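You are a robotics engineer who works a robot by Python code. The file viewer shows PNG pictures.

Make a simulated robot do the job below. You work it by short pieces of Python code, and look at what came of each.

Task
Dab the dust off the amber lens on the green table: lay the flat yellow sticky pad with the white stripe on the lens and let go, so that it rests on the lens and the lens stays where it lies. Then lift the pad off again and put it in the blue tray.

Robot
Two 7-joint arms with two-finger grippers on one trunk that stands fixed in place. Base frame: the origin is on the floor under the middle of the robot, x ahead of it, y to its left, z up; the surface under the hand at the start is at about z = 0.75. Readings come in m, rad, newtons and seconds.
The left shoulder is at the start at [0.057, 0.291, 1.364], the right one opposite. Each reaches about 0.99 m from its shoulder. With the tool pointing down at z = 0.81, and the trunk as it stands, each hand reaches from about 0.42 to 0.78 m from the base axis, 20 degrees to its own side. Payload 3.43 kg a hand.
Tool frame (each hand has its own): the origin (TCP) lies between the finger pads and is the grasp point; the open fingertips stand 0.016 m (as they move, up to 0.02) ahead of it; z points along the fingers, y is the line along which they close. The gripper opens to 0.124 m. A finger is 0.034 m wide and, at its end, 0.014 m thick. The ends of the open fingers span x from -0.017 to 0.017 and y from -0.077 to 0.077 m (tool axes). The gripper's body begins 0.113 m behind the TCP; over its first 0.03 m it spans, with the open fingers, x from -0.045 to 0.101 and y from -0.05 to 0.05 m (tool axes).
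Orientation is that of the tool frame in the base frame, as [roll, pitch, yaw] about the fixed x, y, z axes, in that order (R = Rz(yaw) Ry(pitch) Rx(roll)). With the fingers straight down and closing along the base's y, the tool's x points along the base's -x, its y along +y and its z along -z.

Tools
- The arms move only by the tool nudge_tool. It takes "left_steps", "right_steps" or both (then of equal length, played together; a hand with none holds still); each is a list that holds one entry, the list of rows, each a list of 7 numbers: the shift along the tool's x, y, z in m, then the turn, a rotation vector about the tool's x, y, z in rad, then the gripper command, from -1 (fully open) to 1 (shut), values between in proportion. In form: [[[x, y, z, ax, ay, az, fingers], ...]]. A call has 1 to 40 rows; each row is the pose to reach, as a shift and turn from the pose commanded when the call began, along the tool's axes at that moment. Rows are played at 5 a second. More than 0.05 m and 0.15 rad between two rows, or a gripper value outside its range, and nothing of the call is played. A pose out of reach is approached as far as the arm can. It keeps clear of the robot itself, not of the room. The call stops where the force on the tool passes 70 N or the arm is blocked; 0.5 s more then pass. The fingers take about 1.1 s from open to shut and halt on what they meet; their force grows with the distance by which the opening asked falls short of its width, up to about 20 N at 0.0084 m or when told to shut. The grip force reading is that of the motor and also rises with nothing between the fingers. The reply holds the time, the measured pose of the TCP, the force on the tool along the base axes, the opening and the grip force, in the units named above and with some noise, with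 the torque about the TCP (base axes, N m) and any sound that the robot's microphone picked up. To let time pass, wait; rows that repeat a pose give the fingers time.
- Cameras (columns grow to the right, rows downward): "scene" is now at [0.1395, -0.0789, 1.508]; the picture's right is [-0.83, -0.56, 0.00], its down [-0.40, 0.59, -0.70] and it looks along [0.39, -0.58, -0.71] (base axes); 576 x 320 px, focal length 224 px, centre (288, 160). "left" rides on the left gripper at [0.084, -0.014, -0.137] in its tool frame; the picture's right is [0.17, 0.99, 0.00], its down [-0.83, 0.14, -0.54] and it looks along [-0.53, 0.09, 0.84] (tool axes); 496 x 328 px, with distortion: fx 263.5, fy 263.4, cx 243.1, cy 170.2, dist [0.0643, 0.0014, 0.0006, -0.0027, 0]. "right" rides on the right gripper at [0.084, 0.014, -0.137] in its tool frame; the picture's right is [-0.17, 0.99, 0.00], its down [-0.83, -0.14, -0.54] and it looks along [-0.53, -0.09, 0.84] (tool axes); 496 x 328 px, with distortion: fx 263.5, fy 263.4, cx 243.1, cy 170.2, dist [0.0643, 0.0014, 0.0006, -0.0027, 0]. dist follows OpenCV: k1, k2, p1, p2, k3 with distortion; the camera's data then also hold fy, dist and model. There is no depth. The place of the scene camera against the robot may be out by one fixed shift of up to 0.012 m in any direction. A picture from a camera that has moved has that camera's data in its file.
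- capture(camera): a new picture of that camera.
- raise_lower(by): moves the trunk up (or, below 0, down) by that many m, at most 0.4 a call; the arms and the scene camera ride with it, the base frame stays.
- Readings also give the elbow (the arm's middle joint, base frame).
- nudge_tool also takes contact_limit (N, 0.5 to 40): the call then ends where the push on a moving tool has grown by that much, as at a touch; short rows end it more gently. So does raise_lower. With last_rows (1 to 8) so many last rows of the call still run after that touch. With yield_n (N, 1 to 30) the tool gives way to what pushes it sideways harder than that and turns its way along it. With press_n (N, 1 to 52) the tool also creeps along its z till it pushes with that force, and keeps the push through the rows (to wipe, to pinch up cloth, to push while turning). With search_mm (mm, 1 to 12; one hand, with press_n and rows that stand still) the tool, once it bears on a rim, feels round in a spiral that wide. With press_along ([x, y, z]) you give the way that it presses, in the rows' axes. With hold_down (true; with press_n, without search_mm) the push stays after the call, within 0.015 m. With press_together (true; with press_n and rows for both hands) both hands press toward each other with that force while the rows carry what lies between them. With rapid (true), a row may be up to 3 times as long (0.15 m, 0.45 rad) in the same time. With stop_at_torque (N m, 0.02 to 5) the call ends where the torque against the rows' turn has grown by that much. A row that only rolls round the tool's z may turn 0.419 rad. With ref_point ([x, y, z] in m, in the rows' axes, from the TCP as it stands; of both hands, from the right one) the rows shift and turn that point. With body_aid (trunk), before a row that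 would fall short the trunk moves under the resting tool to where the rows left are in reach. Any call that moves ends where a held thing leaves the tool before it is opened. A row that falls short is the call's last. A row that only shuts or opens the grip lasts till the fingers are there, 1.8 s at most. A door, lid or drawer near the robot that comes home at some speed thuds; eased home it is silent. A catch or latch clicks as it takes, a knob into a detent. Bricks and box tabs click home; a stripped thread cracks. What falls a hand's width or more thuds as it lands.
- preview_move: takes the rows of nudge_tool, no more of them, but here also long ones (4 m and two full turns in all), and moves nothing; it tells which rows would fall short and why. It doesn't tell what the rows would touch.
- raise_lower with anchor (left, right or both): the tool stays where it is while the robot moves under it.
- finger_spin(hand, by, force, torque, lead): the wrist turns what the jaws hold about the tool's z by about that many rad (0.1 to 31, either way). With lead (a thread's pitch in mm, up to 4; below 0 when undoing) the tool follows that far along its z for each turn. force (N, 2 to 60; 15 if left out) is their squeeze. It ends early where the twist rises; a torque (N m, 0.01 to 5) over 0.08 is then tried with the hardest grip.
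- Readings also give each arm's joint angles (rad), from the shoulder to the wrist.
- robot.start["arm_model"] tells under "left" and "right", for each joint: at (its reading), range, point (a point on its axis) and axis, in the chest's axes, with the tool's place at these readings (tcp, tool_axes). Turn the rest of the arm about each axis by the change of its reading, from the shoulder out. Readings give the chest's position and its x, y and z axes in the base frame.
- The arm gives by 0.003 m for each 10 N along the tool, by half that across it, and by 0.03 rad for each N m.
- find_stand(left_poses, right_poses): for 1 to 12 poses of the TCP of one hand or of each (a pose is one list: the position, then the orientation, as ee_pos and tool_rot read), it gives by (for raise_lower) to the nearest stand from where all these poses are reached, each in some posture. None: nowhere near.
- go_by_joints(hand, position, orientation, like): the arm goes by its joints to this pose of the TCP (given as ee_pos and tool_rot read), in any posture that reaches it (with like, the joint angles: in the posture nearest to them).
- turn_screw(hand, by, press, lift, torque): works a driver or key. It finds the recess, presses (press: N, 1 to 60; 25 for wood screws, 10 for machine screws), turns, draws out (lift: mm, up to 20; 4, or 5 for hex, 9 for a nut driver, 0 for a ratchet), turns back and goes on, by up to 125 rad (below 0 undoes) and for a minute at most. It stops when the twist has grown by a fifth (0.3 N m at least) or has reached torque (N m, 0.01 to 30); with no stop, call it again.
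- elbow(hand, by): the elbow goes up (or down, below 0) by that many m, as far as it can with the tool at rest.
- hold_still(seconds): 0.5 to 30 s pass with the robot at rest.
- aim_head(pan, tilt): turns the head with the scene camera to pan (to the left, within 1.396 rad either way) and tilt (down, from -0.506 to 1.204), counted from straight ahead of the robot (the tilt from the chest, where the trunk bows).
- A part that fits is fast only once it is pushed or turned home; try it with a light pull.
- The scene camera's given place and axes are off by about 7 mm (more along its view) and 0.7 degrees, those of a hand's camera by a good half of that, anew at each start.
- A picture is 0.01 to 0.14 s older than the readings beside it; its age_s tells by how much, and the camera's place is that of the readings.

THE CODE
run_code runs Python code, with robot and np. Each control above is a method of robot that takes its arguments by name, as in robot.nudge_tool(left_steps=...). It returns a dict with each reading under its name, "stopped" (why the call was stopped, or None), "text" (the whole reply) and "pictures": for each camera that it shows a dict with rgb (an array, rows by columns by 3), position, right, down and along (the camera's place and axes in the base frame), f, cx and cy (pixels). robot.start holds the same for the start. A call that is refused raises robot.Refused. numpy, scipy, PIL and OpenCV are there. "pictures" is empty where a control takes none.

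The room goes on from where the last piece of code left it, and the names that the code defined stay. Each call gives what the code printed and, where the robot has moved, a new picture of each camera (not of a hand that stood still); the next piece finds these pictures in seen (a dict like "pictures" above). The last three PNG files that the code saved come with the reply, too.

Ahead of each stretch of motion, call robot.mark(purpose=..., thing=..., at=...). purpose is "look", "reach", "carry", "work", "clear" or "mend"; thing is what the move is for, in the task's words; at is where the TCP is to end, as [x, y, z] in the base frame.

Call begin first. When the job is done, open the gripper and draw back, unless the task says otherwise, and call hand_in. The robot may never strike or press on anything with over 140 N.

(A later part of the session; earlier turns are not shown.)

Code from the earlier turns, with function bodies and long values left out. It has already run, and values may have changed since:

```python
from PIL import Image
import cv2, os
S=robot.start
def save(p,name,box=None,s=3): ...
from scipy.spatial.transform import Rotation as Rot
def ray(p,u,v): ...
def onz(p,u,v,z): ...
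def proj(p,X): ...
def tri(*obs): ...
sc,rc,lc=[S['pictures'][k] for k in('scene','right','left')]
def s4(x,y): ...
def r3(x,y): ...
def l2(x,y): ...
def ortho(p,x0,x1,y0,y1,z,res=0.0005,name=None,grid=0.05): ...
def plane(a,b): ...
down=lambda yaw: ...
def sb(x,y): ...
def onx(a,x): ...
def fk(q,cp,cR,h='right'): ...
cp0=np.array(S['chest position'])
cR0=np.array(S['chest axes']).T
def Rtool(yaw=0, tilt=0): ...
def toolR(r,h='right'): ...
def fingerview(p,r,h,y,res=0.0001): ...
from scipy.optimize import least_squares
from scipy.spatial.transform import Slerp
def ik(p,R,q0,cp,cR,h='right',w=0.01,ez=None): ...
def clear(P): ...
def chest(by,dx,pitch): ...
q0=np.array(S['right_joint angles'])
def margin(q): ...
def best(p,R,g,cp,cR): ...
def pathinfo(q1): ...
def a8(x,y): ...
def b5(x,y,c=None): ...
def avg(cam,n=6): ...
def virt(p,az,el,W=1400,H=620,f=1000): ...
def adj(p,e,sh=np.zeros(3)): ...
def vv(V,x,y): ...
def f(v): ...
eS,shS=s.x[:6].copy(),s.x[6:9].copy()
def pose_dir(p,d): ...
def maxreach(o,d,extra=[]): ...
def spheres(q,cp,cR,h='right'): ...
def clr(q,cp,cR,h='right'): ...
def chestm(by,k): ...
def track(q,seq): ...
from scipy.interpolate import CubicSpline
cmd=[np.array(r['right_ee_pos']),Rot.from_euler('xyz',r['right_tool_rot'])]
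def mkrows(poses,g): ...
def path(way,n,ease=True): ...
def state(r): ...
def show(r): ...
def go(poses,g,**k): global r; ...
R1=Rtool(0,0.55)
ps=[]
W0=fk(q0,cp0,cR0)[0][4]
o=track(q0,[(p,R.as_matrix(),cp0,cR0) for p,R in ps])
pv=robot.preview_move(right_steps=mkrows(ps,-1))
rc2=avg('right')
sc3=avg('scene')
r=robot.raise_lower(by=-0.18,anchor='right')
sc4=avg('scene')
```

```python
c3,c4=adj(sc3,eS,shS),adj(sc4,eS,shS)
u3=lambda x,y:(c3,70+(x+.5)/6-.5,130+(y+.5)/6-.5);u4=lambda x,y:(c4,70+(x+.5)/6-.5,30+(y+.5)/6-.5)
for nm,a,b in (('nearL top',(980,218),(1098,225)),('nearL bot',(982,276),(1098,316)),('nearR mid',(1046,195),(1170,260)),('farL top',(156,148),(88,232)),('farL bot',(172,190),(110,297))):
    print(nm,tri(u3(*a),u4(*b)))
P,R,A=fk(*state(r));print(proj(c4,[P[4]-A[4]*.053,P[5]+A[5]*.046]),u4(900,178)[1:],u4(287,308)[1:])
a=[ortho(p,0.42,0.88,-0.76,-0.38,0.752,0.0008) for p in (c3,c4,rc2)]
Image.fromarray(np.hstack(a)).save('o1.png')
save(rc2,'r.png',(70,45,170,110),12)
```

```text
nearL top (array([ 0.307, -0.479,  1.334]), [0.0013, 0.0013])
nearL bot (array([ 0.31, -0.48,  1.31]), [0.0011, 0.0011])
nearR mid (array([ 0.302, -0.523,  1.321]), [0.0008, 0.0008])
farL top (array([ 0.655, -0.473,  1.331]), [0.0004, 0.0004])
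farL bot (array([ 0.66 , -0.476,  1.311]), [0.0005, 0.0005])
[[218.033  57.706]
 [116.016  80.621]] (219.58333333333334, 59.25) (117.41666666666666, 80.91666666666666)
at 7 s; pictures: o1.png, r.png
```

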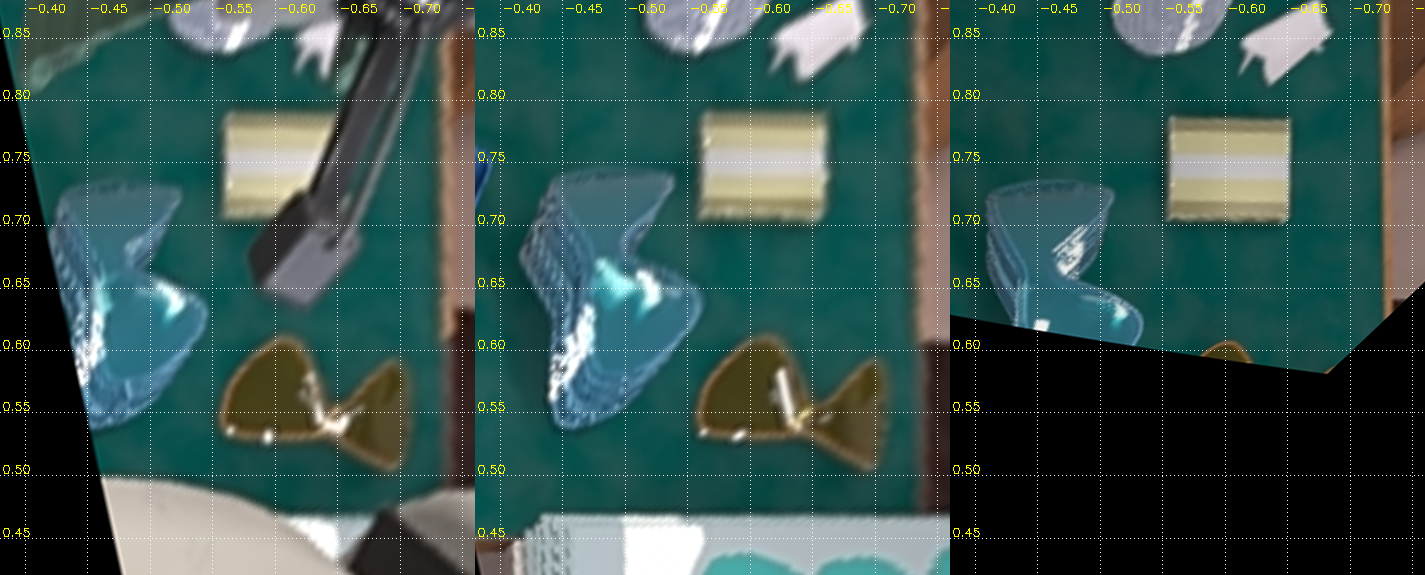

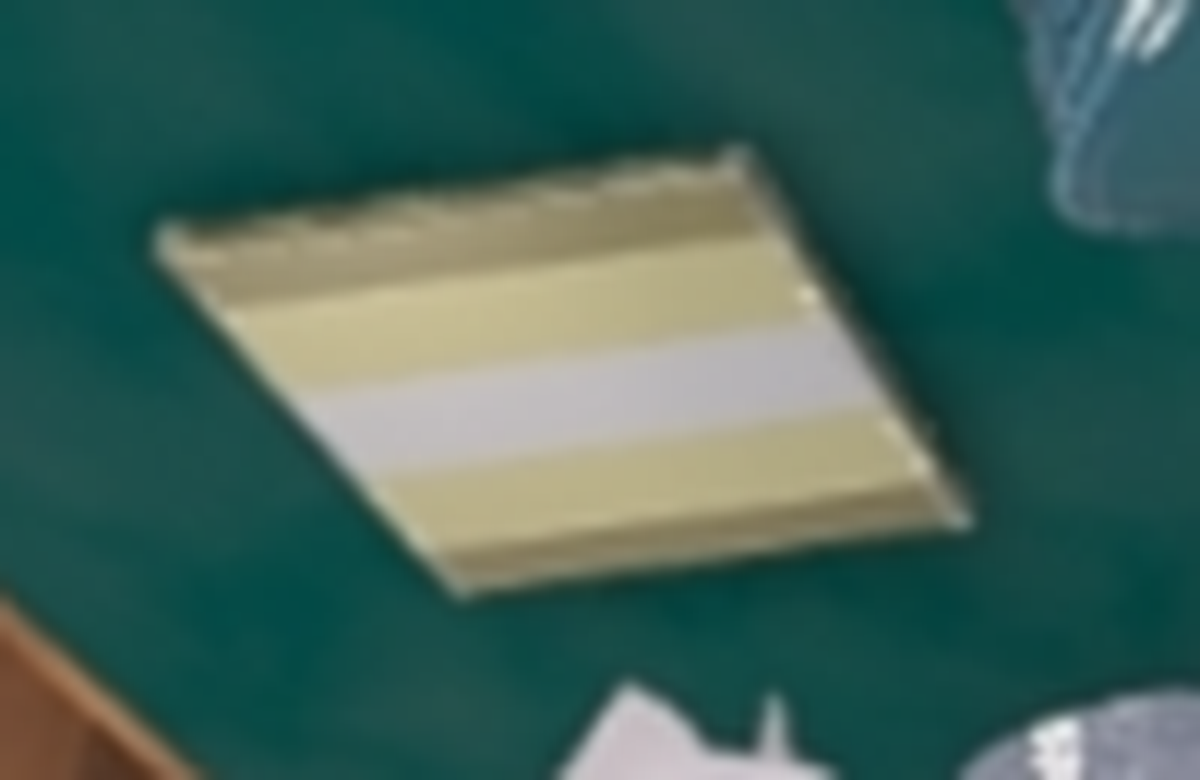

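```python
BOX=[(np.array([0.30,-0.532,1.303]),np.array([0.665,-0.472,1.336])),(np.array([0.502,-0.166,0.75]),np.array([0.53,-0.14,1.37])),(np.array([0.49,-0.33,1.35]),np.array([0.53,-0.14,1.383])),(np.array([0.465,-0.51,1.34]),np.array([0.515,-0.33,1.383]))]
qn,cpn,cRn=state(r);print(chestm(-0.18,1.26)[0],cpn)
def wp(W,yaw,tl):
    R=Rtool(yaw,tl);return (np.array(W)+R.as_matrix()[:,2]*0.325,R)
for by in (-0.30,-0.34,-0.38):
    o=track(qn,[(cmd[0],cmd[1].as_matrix(),*chestm(b,1.26)) for b in np.linspace(-0.2,by,6)])
    print(by,o[-1][0],o[-1][3],np.array([x[2][0] for x in o]))
    ch=chestm(by,1.26)
    for way in ([wp([0.32,-0.36,1.30],0.1,0.5),wp([0.36,-0.42,1.215],0.05,0.42),wp([0.42,-0.60,1.20],0,0.25)],
                [wp([0.30,-0.36,1.31],0.1,0.55),wp([0.32,-0.44,1.215],0.05,0.45),wp([0.42,-0.60,1.20],0,0.25)],
                [wp([0.33,-0.33,1.29],0.2,0.5),wp([0.37,-0.39,1.21],0.1,0.42),wp([0.42,-0.60,1.20],0,0.25)]):
        ps=path(way,16);o2=track(o[-1][0],[(p,R.as_matrix(),*ch) for p,R in ps])
        print('   ',np.array([x[2][0] for x in o2]),o2[np.argmin([x[2][0] for x in o2])][2][1],max(x[1] for x in o2).round(3),np.min([margin(x[0]) for x in o2],0),o2[-1][0],o2[-1][3])
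```

```text
[0.083 0.    1.195] [0.08  0.001 1.194]
-0.3 [ 0.668  2.276  0.93   2.254 -1.315  0.522  2.834] [ 0.167 -0.567  1.331] [0.043 0.043 0.042 0.039 0.036 0.035]
    [0.033 0.03  0.029 0.027 0.021 0.014 0.013 0.027 0.041 0.056 0.062 0.063 0.065 0.071 0.076 0.079] 2 0.008 [1.777 0.304 1.634 0.    0.159 1.492 0.088] [ 0.857  1.974 -0.079  1.981 -1.204  0.277  2.044] [ 0.143 -0.646  1.215]
    [0.034 0.033 0.035 0.036 0.038 0.033 0.015 0.005 0.018 0.025 0.02  0.014 0.012 0.014 0.016 0.019] 3 0.022 [1.818 0.    1.629 0.    0.16  1.494 0.081] [ 0.67   2.451 -0.445  2.031 -0.464  0.424  2.234] [ 0.178 -0.547  1.349]
    [0.034 0.032 0.029 0.024 0.016 0.01  0.002 0.002 0.016 0.035 0.052 0.063 0.067 0.07  0.075 0.079] 2 0.008 [1.698 0.205 1.601 0.    0.17  1.492 0.037] [ 0.834  2.079 -0.168  1.995 -1.051  0.32   2.078] [ 0.143 -0.63   1.249]
-0.34 [ 0.761  2.311  0.959  2.163 -1.377  0.609  2.761] [ 0.165 -0.557  1.302] [0.043 0.043 0.039 0.036 0.035 0.036]
    [0.036 0.036 0.036 0.034 0.033 0.036 0.038 0.048 0.057 0.059 0.063 0.064 0.065 0.07  0.076 0.078] 2 0.0 [1.743 0.271 1.596 0.003 0.    1.402 0.138] [ 0.95   1.878  0.111  1.95  -1.466  0.288  1.997] [ 0.15  -0.657  1.147]
    [0.037 0.039 0.041 0.043 0.045 0.034 0.025 0.025 0.04  0.048 0.053 0.056 0.059 0.061 0.062 0.063] 3 0.013 [1.836 0.184 1.588 0.    0.098 1.404 0.12 ] [ 0.906  2.284 -0.281  2.007 -0.864  0.459  2.125] [ 0.141 -0.588  1.271]
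    [0.036 0.037 0.036 0.032 0.025 0.022 0.029 0.05  0.064 0.068 0.068 0.068 0.067 0.07  0.076 0.078] 2 0.001 [1.682 0.263 1.553 0.    0.    1.401 0.078] [ 0.95   1.878  0.111  1.95  -1.466  0.288  1.997] [ 0.15  -0.657  1.147]
-0.38 [ 0.849  2.357  0.976  2.056 -1.445  0.685  2.671] [ 0.163 -0.544  1.275] [0.043 0.043 0.037 0.035 0.037 0.04 ]
    [0.042 0.042 0.042 0.043 0.046 0.045 0.047 0.056 0.062 0.062 0.065 0.066 0.065 0.069 0.073 0.077] 2 0.0 [1.867 0.226 1.564 0.058 0.    1.324 0.184] [ 1.046  1.969  0.1    1.932 -1.466  0.387  1.982] [ 0.148 -0.644  1.14 ]
    [0.043 0.044 0.047 0.051 0.053 0.05  0.051 0.058 0.057 0.059 0.063 0.063 0.064 0.069 0.074 0.077] 2 0.001 [1.768 0.229 1.552 0.    0.    1.326 0.171] [ 1.049  1.979  0.087  1.934 -1.452  0.392  1.985] [ 0.146 -0.643  1.142]
    [0.043 0.043 0.042 0.04  0.039 0.042 0.052 0.068 0.073 0.071 0.07  0.07  0.067 0.069 0.073 0.077] 2 0.0 [1.784 0.219 1.515 0.044 0.    1.323 0.117] [ 1.046  1.969  0.1    1.932 -1.466  0.387  1.982] [ 0.148 -0.644  1.14 ]
at 7 s; pictures: none, as the robot has not moved
```

```python
r=robot.raise_lower(by=-0.18,anchor='right');show(r);print(r['left_ee_pos'],r['left_tool_rot'],r['left_elbow'],r['left_joint angles'],r['left_contact_force'],r['head pan, tilt'],r['trunk travel left (down, up)'])
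qn,cpn,cRn=state(r)
way=[wp([0.322,-0.362,1.30],0.1,0.5),wp([0.365,-0.43,1.22],0.05,0.42),wp([0.425,-0.615,1.19],0,0.25)]
ps=path(way,16);o2=track(qn,[(p,R.as_matrix(),cpn,cRn) for p,R in ps])
for (p,R),x in zip(ps,o2): print(p,x[0],round(x[1],4),round(x[2][0],3),x[3])
print(robot.preview_move(right_steps=mkrows(ps,-1))['text'])
```

```text
t 9.8 stopped None
  right_ee_pos [0.5067, -0.3435, 1.1183]
  right_tool_rot [3.14, 0.55, -3.141]
  right_contact_force [-0.3, 0.0, 0.7]
  right_torque [0.03, 0.02, -0.03]
  right_grip_width 0.124
  right_finger_force 0.1
  right_joint angles [0.757, 2.356, 0.944, 2.082, -1.396, 0.67, 2.7]
  right_elbow [0.1564, -0.5452, 1.2871]
  chest position [0.1268, -0.0004, 1.0097]
  pitch 0.75 clear (np.float64(0.040368300012577525), 4)
[0.3533, -0.039, 0.7072] [3.142, -0.002, 3.141] [0.5063, 0.1877, 1.0572] [2.491, -0.185, -1.566, 2.138, -1.457, 0.127, -2.382] [0.1, -1.1, -0.8] [-1.351, 0.452] [-0.154, 0.437]
[ 0.503 -0.344  1.108] [ 0.757  2.336  0.947  2.124 -1.388  0.662  2.722] 0.0 0.043 [ 0.158 -0.551  1.281]
[ 0.497 -0.342  1.092] [ 0.756  2.308  0.954  2.181 -1.372  0.654  2.752] 0.0 0.042 [ 0.159 -0.559  1.274]
[ 0.489 -0.34   1.07 ] [ 0.752  2.271  0.959  2.253 -1.352  0.642  2.787] 0.0 0.042 [ 0.159 -0.569  1.264]
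[ 0.481 -0.34   1.045] [ 0.745  2.226  0.957  2.329 -1.33   0.621  2.814] 0.0 0.041 [ 0.161 -0.58   1.251]
[ 0.477 -0.346  1.017] [ 0.73   2.171  0.939  2.396 -1.317  0.585  2.814] 0.0 0.042 [ 0.165 -0.594  1.234]
[ 0.479 -0.36   0.987] [ 0.703  2.123  0.9    2.437 -1.325  0.53   2.809] 0.0 0.038 [ 0.172 -0.606  1.218]
[ 0.485 -0.382  0.958] [ 0.67   2.063  0.843  2.445 -1.352  0.461  2.758] 0.0 0.039 [ 0.179 -0.619  1.196]
[ 0.494 -0.41   0.932] [ 0.642  1.994  0.778  2.417 -1.394  0.391  2.668] 0.0 0.049 [ 0.183 -0.633  1.171]
[ 0.501 -0.442  0.913] [ 0.629  1.926  0.719  2.36  -1.447  0.341  2.551] 0.0 0.052 [ 0.184 -0.645  1.145]
[ 0.505 -0.475  0.899] [ 0.691  1.89   0.586  2.286 -1.466  0.313  2.428] 0.0 0.058 [ 0.176 -0.651  1.132]
[ 0.507 -0.507  0.889] [ 0.782  1.881  0.428  2.206 -1.466  0.304  2.31 ] 0.0 0.064 [ 0.167 -0.654  1.127]
[ 0.508 -0.537  0.884] [ 0.852  1.884  0.301  2.124 -1.466  0.304  2.202] 0.0 0.067 [ 0.159 -0.655  1.126]
[ 0.507 -0.565  0.88 ] [ 0.894  1.893  0.211  2.045 -1.466  0.31   2.108] 0.0 0.073 [ 0.154 -0.654  1.127]
[ 0.506 -0.587  0.878] [ 0.91   1.903  0.154  1.976 -1.466  0.318  2.031] 0.0 0.082 [ 0.152 -0.653  1.13 ]
[ 0.506 -0.605  0.876] [ 0.912  1.912  0.12   1.922 -1.466  0.325  1.974] 0.0 0.089 [ 0.152 -0.653  1.132]
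[ 0.505 -0.615  0.875] [ 0.909  1.918  0.104  1.888 -1.466  0.33   1.939] 0.0 0.093 [ 0.152 -0.652  1.133]
every row is in reach
at 10 s; pictures: scene, left
```

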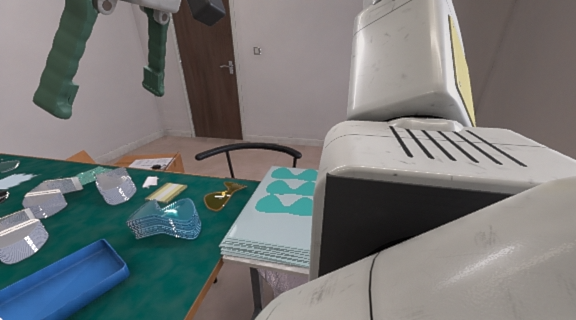

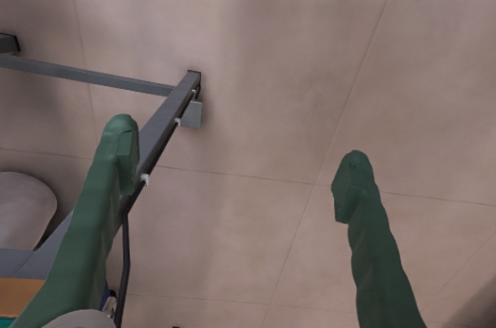

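```python
sc5=avg('scene');c5=adj(sc5,eS,shS)
way=[wp([0.322,-0.362,1.30],0.1,0.5),wp([0.365,-0.43,1.222],0.05,0.42),wp([0.425,-0.615,1.205],0,0.25)]
ps=path(way,16);o2=track(qn,[(p,R.as_matrix(),cpn,cRn) for p,R in ps]);print(np.array([x[2][0] for x in o2]))
pv=robot.preview_move(right_steps=mkrows(ps,-1))['text'];print(pv)
if pv.startswith('every row'):
    robot.mark(purpose="reach",thing="yellow sticky pad",at=[0.745,-0.607,0.77])
    go(ps,-1);rC=r;rc3=avg('right');sc6=avg('scene')
    save(rc3,'r.png',None,3);save(sc5,'s.png',(130,165,270,235),10)
```

```text
[0.043 0.042 0.042 0.041 0.042 0.038 0.038 0.048 0.05  0.054 0.057 0.058 0.062 0.07  0.076 0.079]
every row is in reach
t 13.5 stopped None
  right_ee_pos [0.5057, -0.6126, 0.89]
  right_tool_rot [-3.14, 0.251, -3.137]
  right_contact_force [0.5, 0.3, 0.1]
  right_torque [-0.02, 0.02, 0.02]
  right_grip_width 0.124
  right_finger_force 0.0
  right_joint angles [0.918, 2.121, -0.075, 1.906, -1.218, 0.459, 1.99]
  right_elbow [0.1417, -0.6195, 1.1958]
  chest position [0.1267, -0.0004, 1.0093]
  pitch 0.75 clear (np.float64(0.07773383430364791), 3)
["right joints allow a turn about the tool's z of: [1.047, -5.061]"]
at 13 s; pictures: scene, right, r.png, s.png
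```

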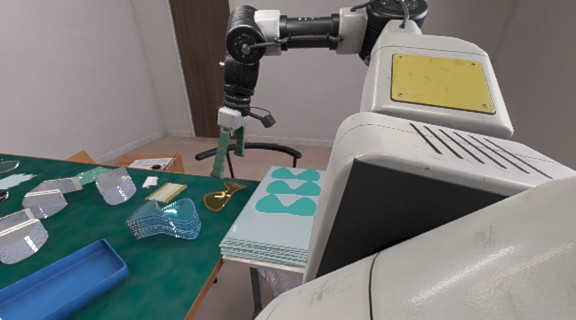

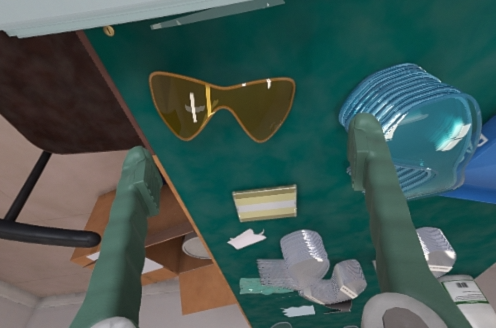

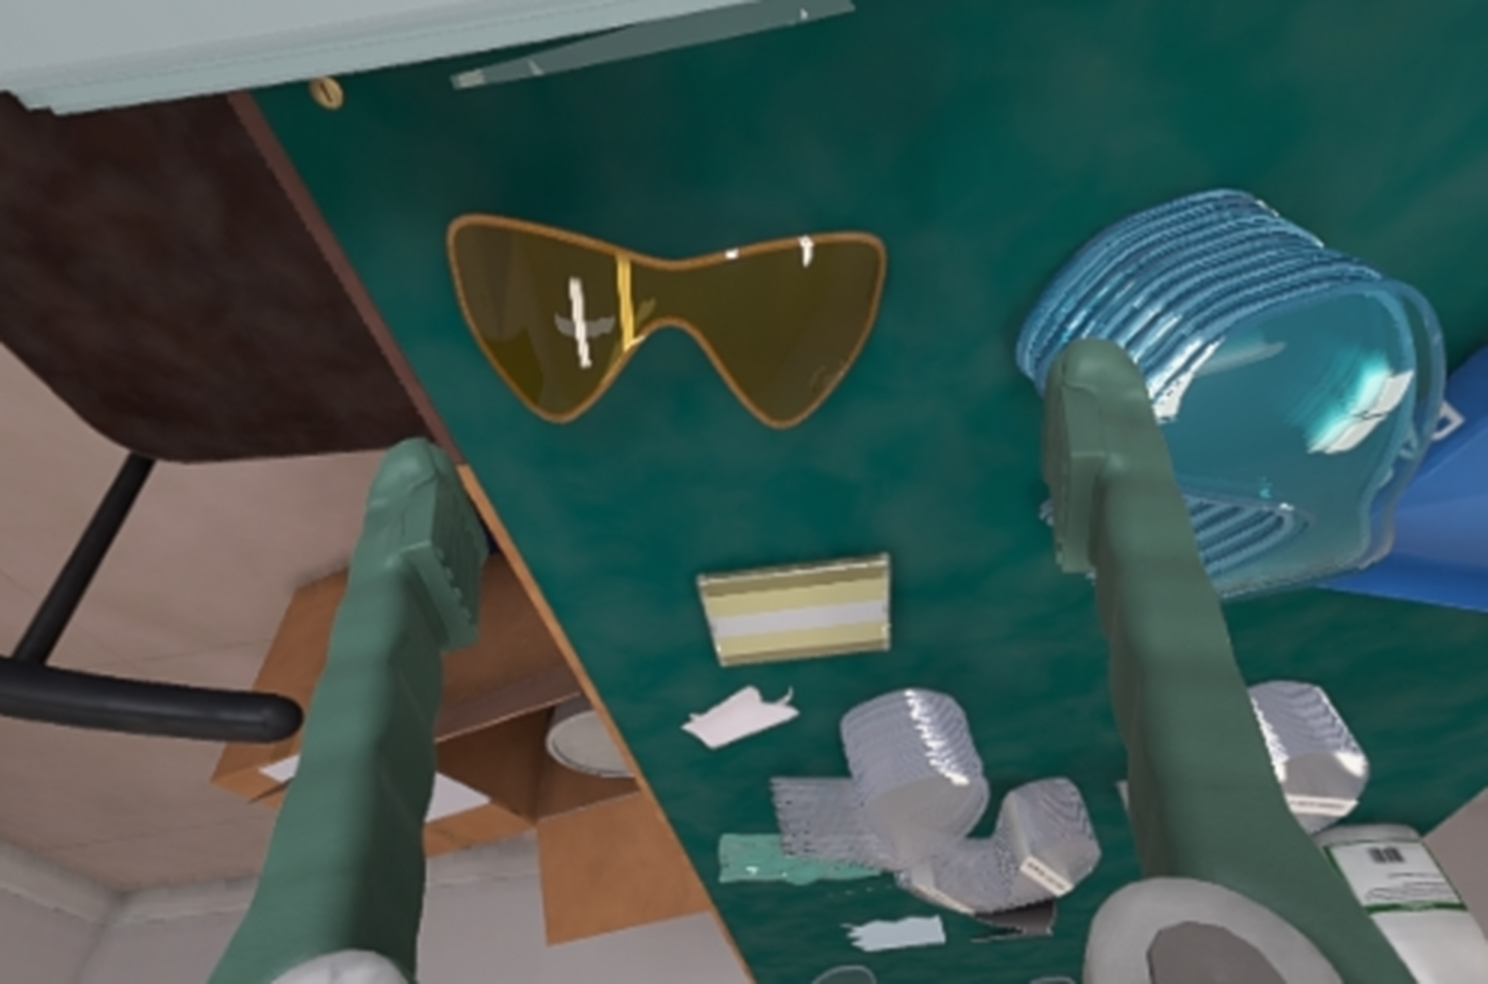

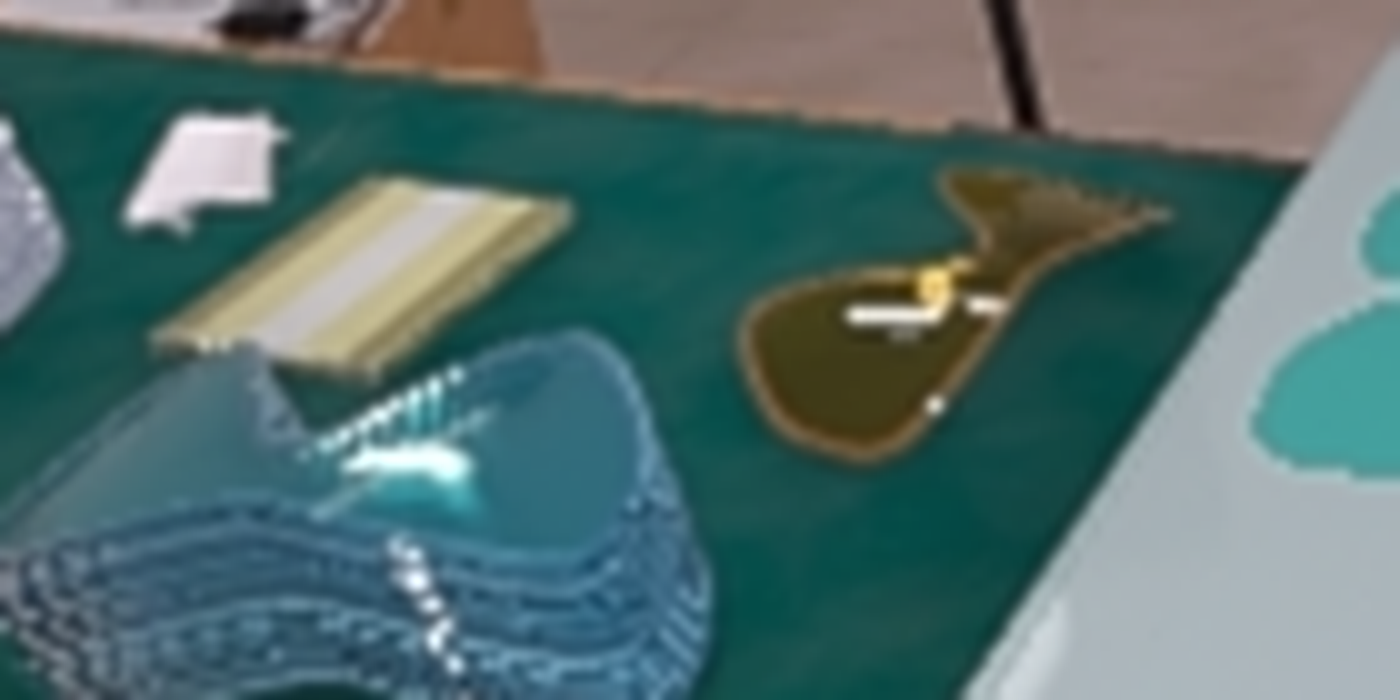

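```python
def crop(p,c,w,h,s):
    u,v=proj(p,c)[0];x0,y0=int(u-w/2),int(v-h/2)
    im=Image.fromarray(np.asarray(p['rgb']).astype(np.uint8)).crop((x0,y0,x0+w,y0+h)).resize((w*s,h*s),Image.BICUBIC)
    return np.array(im),(x0,y0)
cs=[crop(p,[0.775,-0.615,0.75],88,80,8) for p in (rc,rc2,rc3,c4)]
Image.fromarray(np.vstack([np.hstack([cs[0][0],cs[1][0]]),np.hstack([cs[2][0],cs[3][0]])])).save('a.png');print([c[1] for c in cs])
save(rc3,'r.png',(140,60,310,150),8)
```

```text
[(143, 229), (77, 47), (219, 174), (116, 193)]
at 13 s; pictures: a.png, r.png
```

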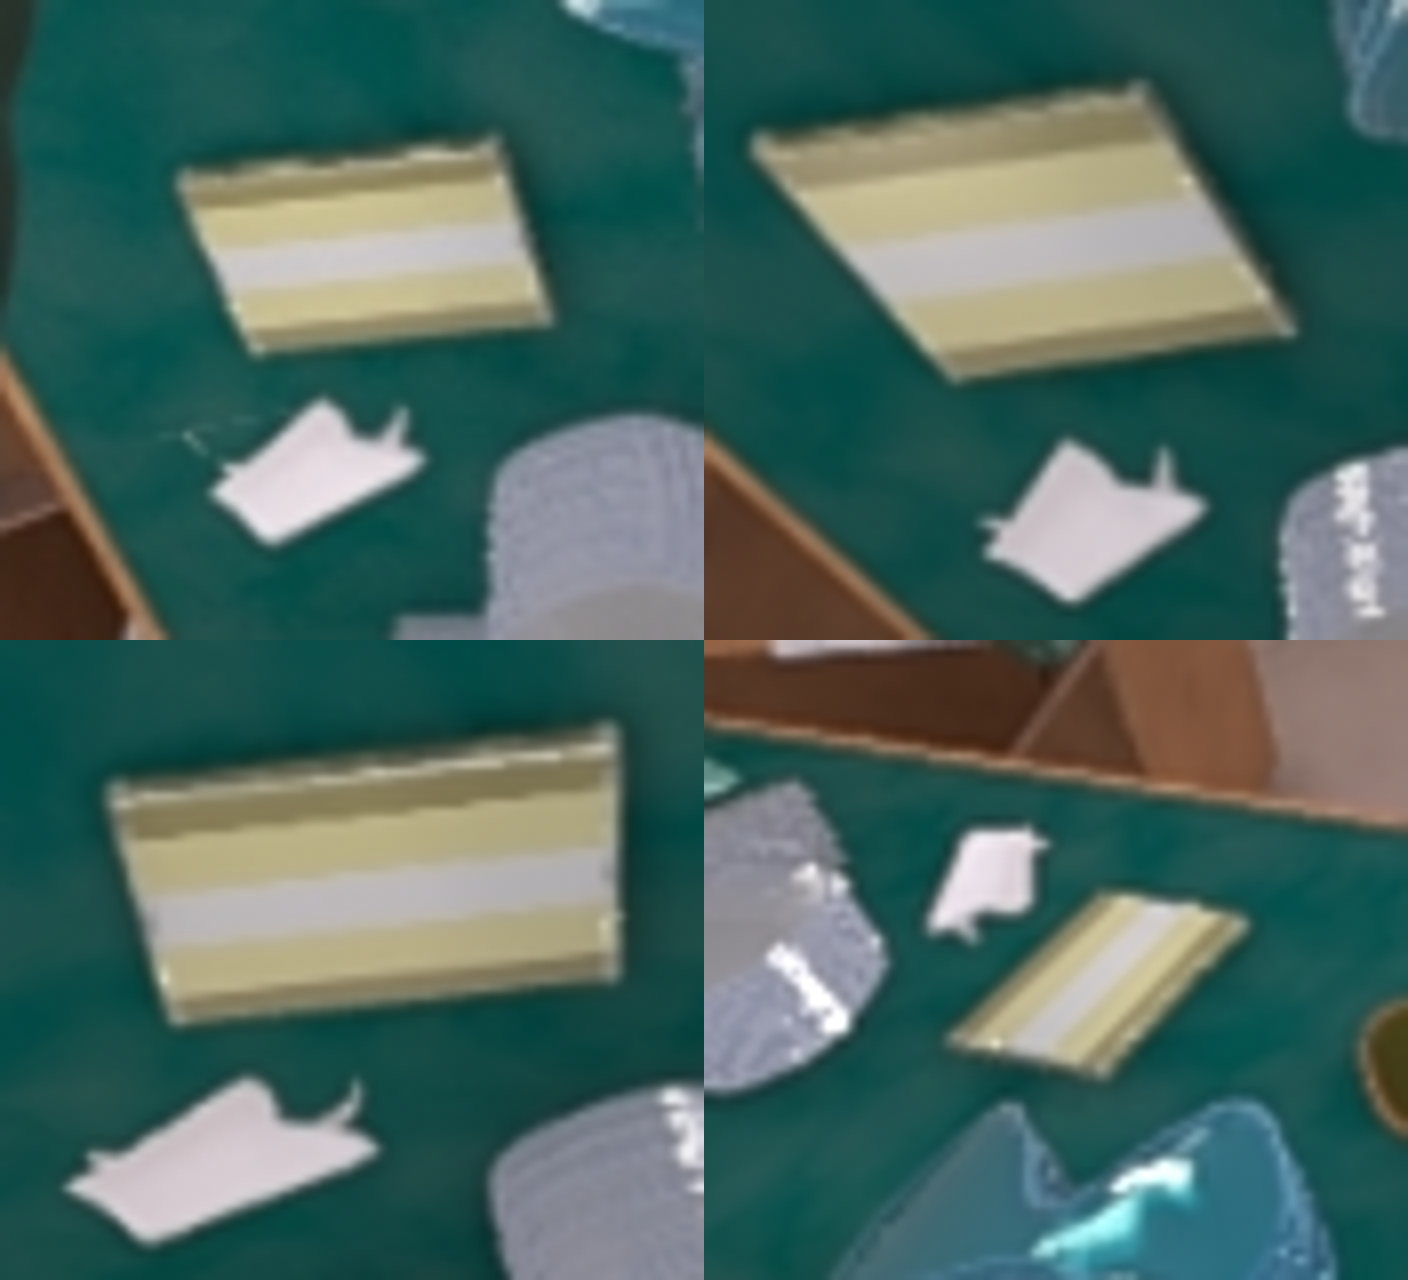

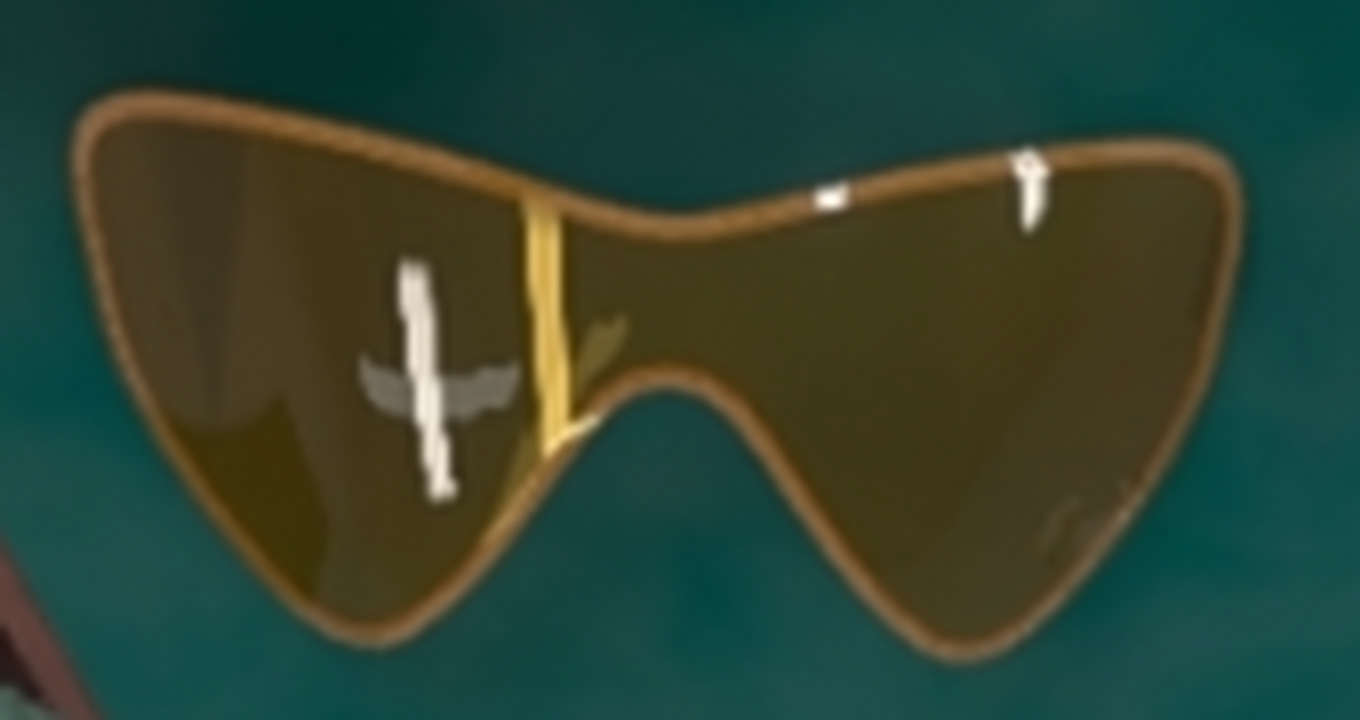

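```python
def cc(o,x,y,s=8): return np.array([o[0]+(x+.5)/s-.5,o[1]+(y+.5)/s-.5])
nm=['nr','nl','fl','fr','A','sp','B','C','D']
obs=[]
for cam,p,o,pts in (('r',rc,(143,229),[(182,186),(497,152),(551,322),(256,354),(325,397),(404,408),(428,461),(272,548),(208,492)]),
 ('r',rc2,(77,47),[(53,152),(433,100),(589,335),(251,380),(365,438),(462,446),(505,507),(369,606),(279,553)]),
 ('r',rc3,(219,174),[(112,162),(616,105),(618,338),(173,383),(250,436),(358,440),(382,509),(148,608),(63,547)]),
 ('s',sc4,(116,193),[(546,280),(401,435),(246,400),(399,251),(330,268),(270,303),(222,294),(262,190),(329,186)])):
    for n,xy in zip(nm,pts): obs.append((n,cam,p,cc(o,*xy)))
for n,xy in zip(nm,[(951,456),(897,502),(849,472),(905,429)]): obs.append((n,'s',sc,np.array(s4(*xy)[1:])))
FO=[((1,-1),cc((105,135),347,408,9)),((-1,-1),cc((105,135),487,712,9)),((1,1),cc((335,105),196,412,9)),((-1,1),cc((335,105),160,770,9))]
Rt=toolR(S);camT=dict(rc);camT.update(position=Rt.T@(rc['position']-S['right_ee_pos']),right=Rt.T@rc['right'],down=Rt.T@rc['down'],along=Rt.T@rc['along'])
Rt=toolR(rC);print(camT['position'],Rt.T@(rc3['position']-rC['right_ee_pos']),camT['along'],Rt.T@rc3['along'])
def BA(obs,usef=True):
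    ns=sorted({o[0] for o in obs});X0=np.array([tri(*[(o[2],*o[3]) for o in obs if o[0]==n])[0] for n in ns])
    def f(v):
        eR=v[:6];eS_=v[6:12];fx,fy,fz=v[12:15];X=v[15:].reshape(-1,3);r=[eR[:3]/[0.0025,0.0025,0.005],eR[3:]/0.005,(eS_-eS)/[.004,.004,.004,.004,.004,.004],[(fy-0.0625)/0.0007,(fx-0.015)/0.01,(fz+0.01)/0.01]]
        for n,c,p,uv in obs: r.append((proj(adj(p,eR) if c=='r' else adj(p,eS_,shS),X[ns.index(n)])[0]-uv)/0.5)
        if usef:
            for (a,b),uv in FO: r.append((proj(adj(camT,eR),[a*fx,b*fy,fz])[0]-uv)/1.0)
        return np.concatenate(r)
    s=least_squares(f,np.concatenate([np.zeros(6),eS,[0.015,0.0625,-0.01],X0.ravel()]))
    sd=np.sqrt(np.diag(np.linalg.inv(s.jac.T@s.jac)))
    print('cost',s.cost,len(s.fun),s.x[:15]*1000,sd[:6]*1000)
    return s.x[:6],s.x[6:12],dict(zip(ns,s.x[15:].reshape(-1,3))),sd[15:18]
np.set_printoptions(precision=4)
for uf in (False,True):
    eR,eS2,PT,sd=BA(obs,uf);print(PT,sd)
```

```text
[ 0.083  0.016 -0.138] [ 0.083  0.014 -0.137] [-0.533 -0.088  0.842] [-0.53  -0.09   0.843]
cost 12.462124823890464 95 [  0.1758  -2.0829   0.0637  -8.4324  -8.7723  -2.3076   1.4975   1.1146 -11.9703   3.0995  -4.6597   6.2791  15.      62.5    -10.    ] [2.3448 2.1103 1.2039 2.6872 3.4412 1.4194]
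{'A': array([ 0.8226, -0.6486,  0.7452]), 'B': array([ 0.8556, -0.6216,  0.7495]), 'C': array([ 0.8896, -0.6851,  0.7516]), 'D': array([ 0.8674, -0.7026,  0.7438]), 'fl': array([ 0.7909, -0.5641,  0.7509]), 'fr': array([ 0.7904, -0.6614,  0.7495]), 'nl': array([ 0.711 , -0.5628,  0.7504]), 'nr': array([ 0.7109, -0.6597,  0.7484]), 'sp': array([ 0.8339, -0.6247,  0.7435])} [0.004  0.0028 0.0028]
cost 24.715801098116412 103 [-4.6959 -9.3175 -1.8885 -3.5576 -7.9819 -5.6382  5.4351  3.7615 -9.0193  0.9944 -0.9379  4.0354 13.5671 61.1097 -6.3128] [0.668  1.2184 1.0515 2.4513 3.3698 1.2017]
{'A': array([ 0.8147, -0.6512,  0.7388]), 'B': array([ 0.8475, -0.624 ,  0.743 ]), 'C': array([ 0.8814, -0.6874,  0.7452]), 'D': array([ 0.8594, -0.705 ,  0.7374]), 'fl': array([ 0.7829, -0.5668,  0.7446]), 'fr': array([ 0.7827, -0.6642,  0.7432]), 'nl': array([ 0.7032, -0.5657,  0.7442]), 'nr': array([ 0.7035, -0.6628,  0.7422]), 'sp': array([ 0.8258, -0.6272,  0.737 ])} [0.0036 0.0014 0.0025]
at 13 s; pictures: none, as the robot has not moved
```

```python
save(sc5,'s.png',(20,0,240,130),6);save(sc6,'s6.png',(195,80,295,190),9);save(sc4,'s4.png',(55,130,215,260),7)
```

```text
at 13 s; pictures: s.png, s6.png, s4.png
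```

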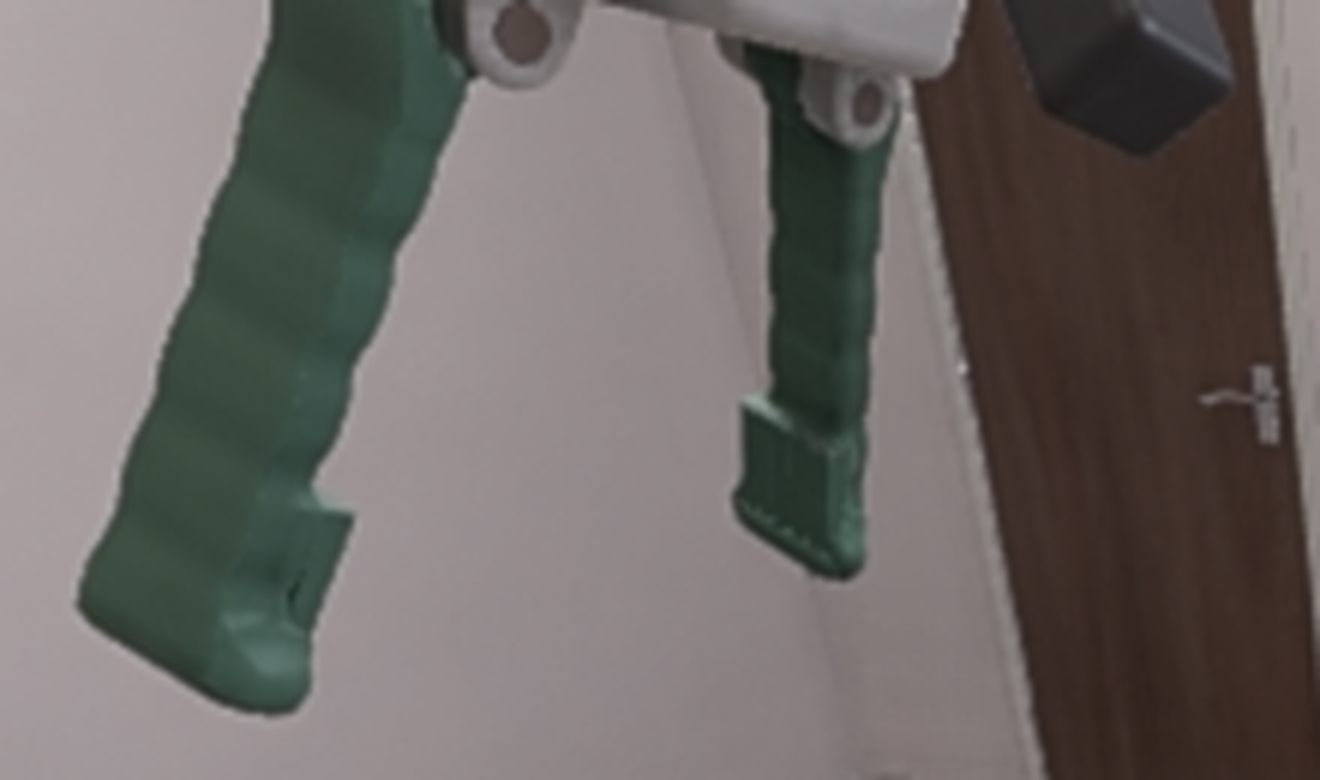

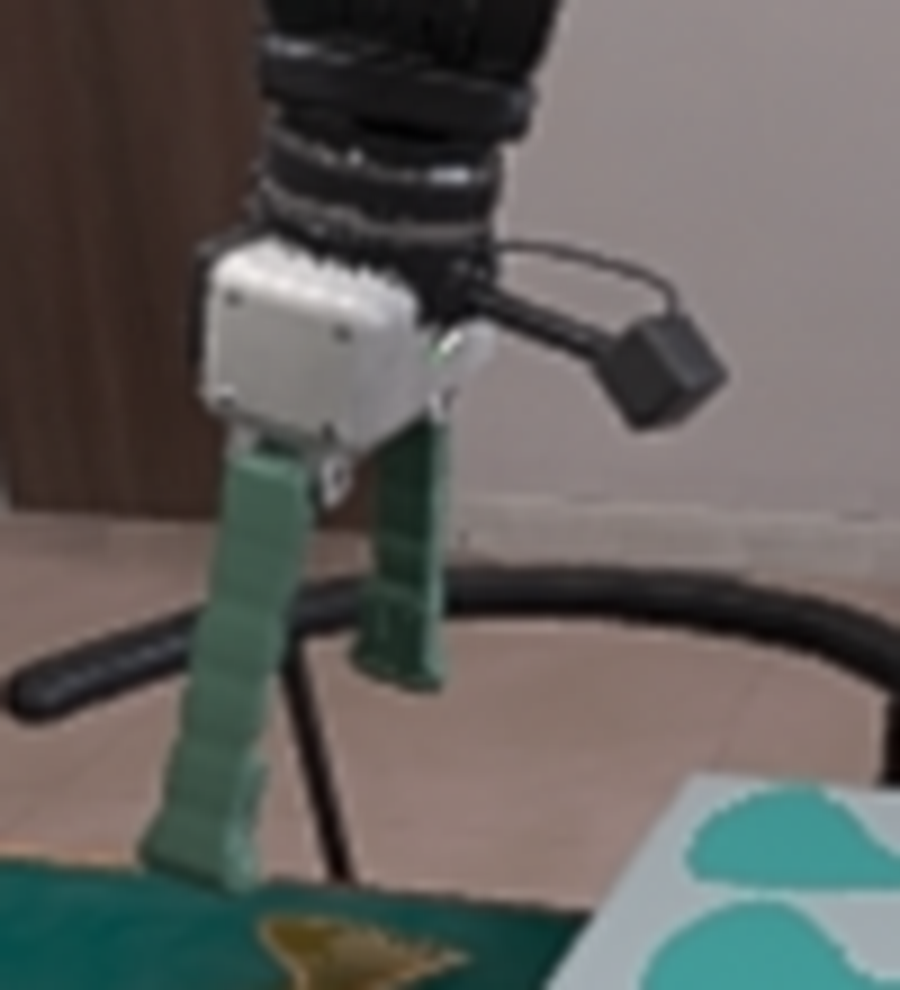

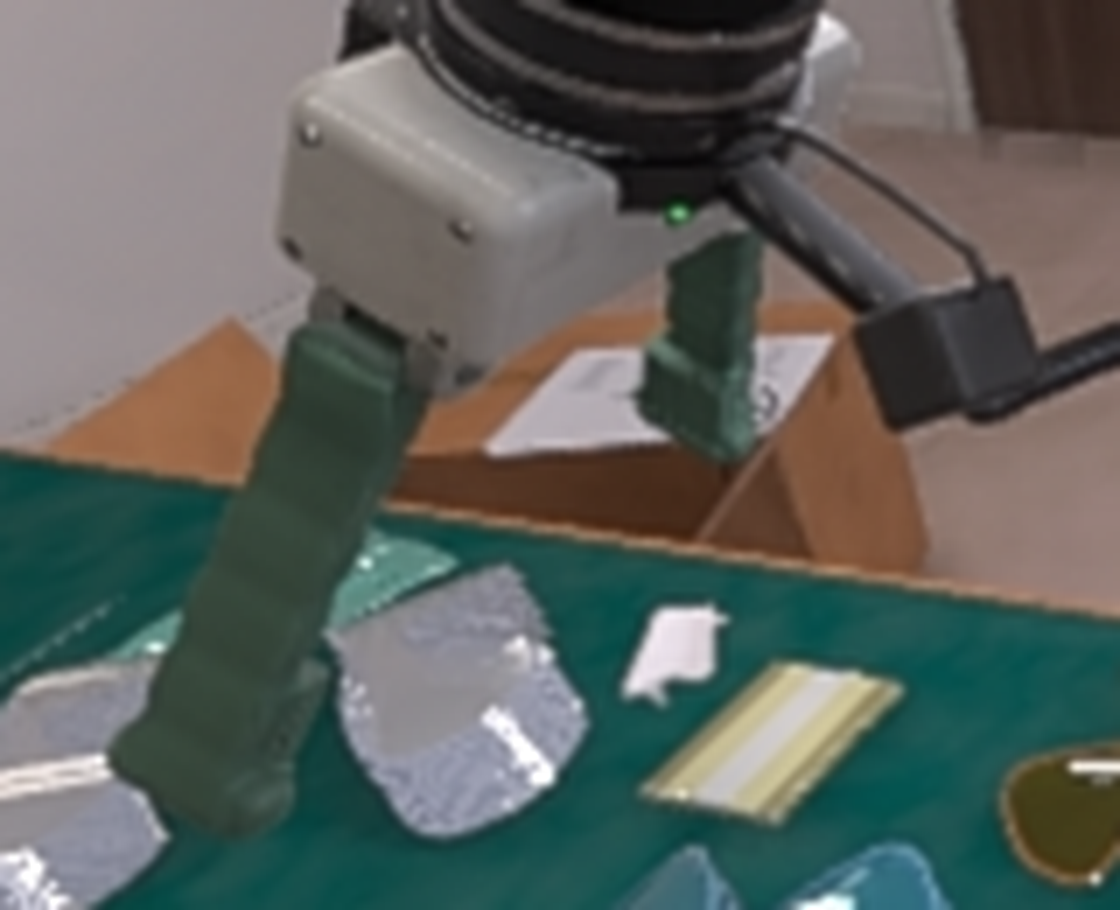

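```python
def intool(p,rr):
    Rt=toolR(rr);d=dict(p);d.update(position=Rt.T@(p['position']-rr['right_ee_pos']),right=Rt.T@p['right'],down=Rt.T@p['down'],along=Rt.T@p['along']);return d
eR,eS2,PT,sd=BA(obs,False)
r5={'right_ee_pos':np.array([0.5067,-0.3435,1.1183]),'right_tool_rot':[3.14,0.55,-3.141]}
camT=intool(rc3,rC);hT=adj(camT,eR);sT=intool(adj(sc5,eS2,shS),r5)
for n,a,b in (('+y back+x',(355,515),cc((335,105),196,412,9)),('+y front+x',(312,628),cc((335,105),172,205,9)),('-y back+x',(828,450),cc((105,135),347,408,9)),('-y back-x',(742,402),cc((105,135),487,712,9)),('-y front+x',(830,535),cc((105,135),366,205,9)),('+y pin',(522,32),np.array([403,326.]))):
    print(n,tri((sT,*cc((20,0),*a,6)),(hT,*b)))
def planeview(p,x,res=0.00012,y0=-0.09,y1=0.09,z0=-0.03,z1=0.03):
    Z,Y=np.meshgrid(np.arange(z0,z1,res),np.arange(y0,y1,res),indexing='ij')
    uv=proj(p,np.stack([np.full(Y.size,x),Y.ravel(),Z.ravel()],1)).astype(np.float32)
    im=cv2.remap(np.asarray(p['rgb']).astype(np.uint8),uv[:,0].reshape(Y.shape),uv[:,1].reshape(Y.shape),cv2.INTER_CUBIC)
    im=(255*(im/255)**0.7).astype(np.uint8)
    for z in np.arange(z0,z1-1e-6,0.01): im[int(round((z-z0)/res)),::5]=255
    for y in np.arange(y0,y1-1e-6,0.01): im[::5,int(round((y-y0)/res))]=255
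    return im
Image.fromarray(np.vstack([planeview(hT,0.015),planeview(sT,0.015)])).save('f.png')
```

```text
cost 12.462124823890464 95 [  0.1758  -2.0829   0.0637  -8.4324  -8.7723  -2.3076   1.4975   1.1146 -11.9703   3.0995  -4.6597   6.2791  15.      62.5    -10.    ] [2.3448 2.1103 1.2039 2.6872 3.4412 1.4194]
+y back+x (array([ 0.0128,  0.0572, -0.0217]), [0.0007, 0.0007])
+y front+x (array([ 0.0139,  0.0633, -0.0005]), [0.0014, 0.0014])
-y back+x (array([ 0.0144, -0.0504, -0.0242]), [0.0011, 0.0011])
-y back-x (array([-0.0112, -0.0526, -0.0211]), [0.0005, 0.0005])
-y front+x (array([ 0.0156, -0.0567, -0.001 ]), [0.0009, 0.0009])
+y pin (array([ 0.0144,  0.0392, -0.1032]), [0.001, 0.001])
at 13 s; pictures: f.png
```

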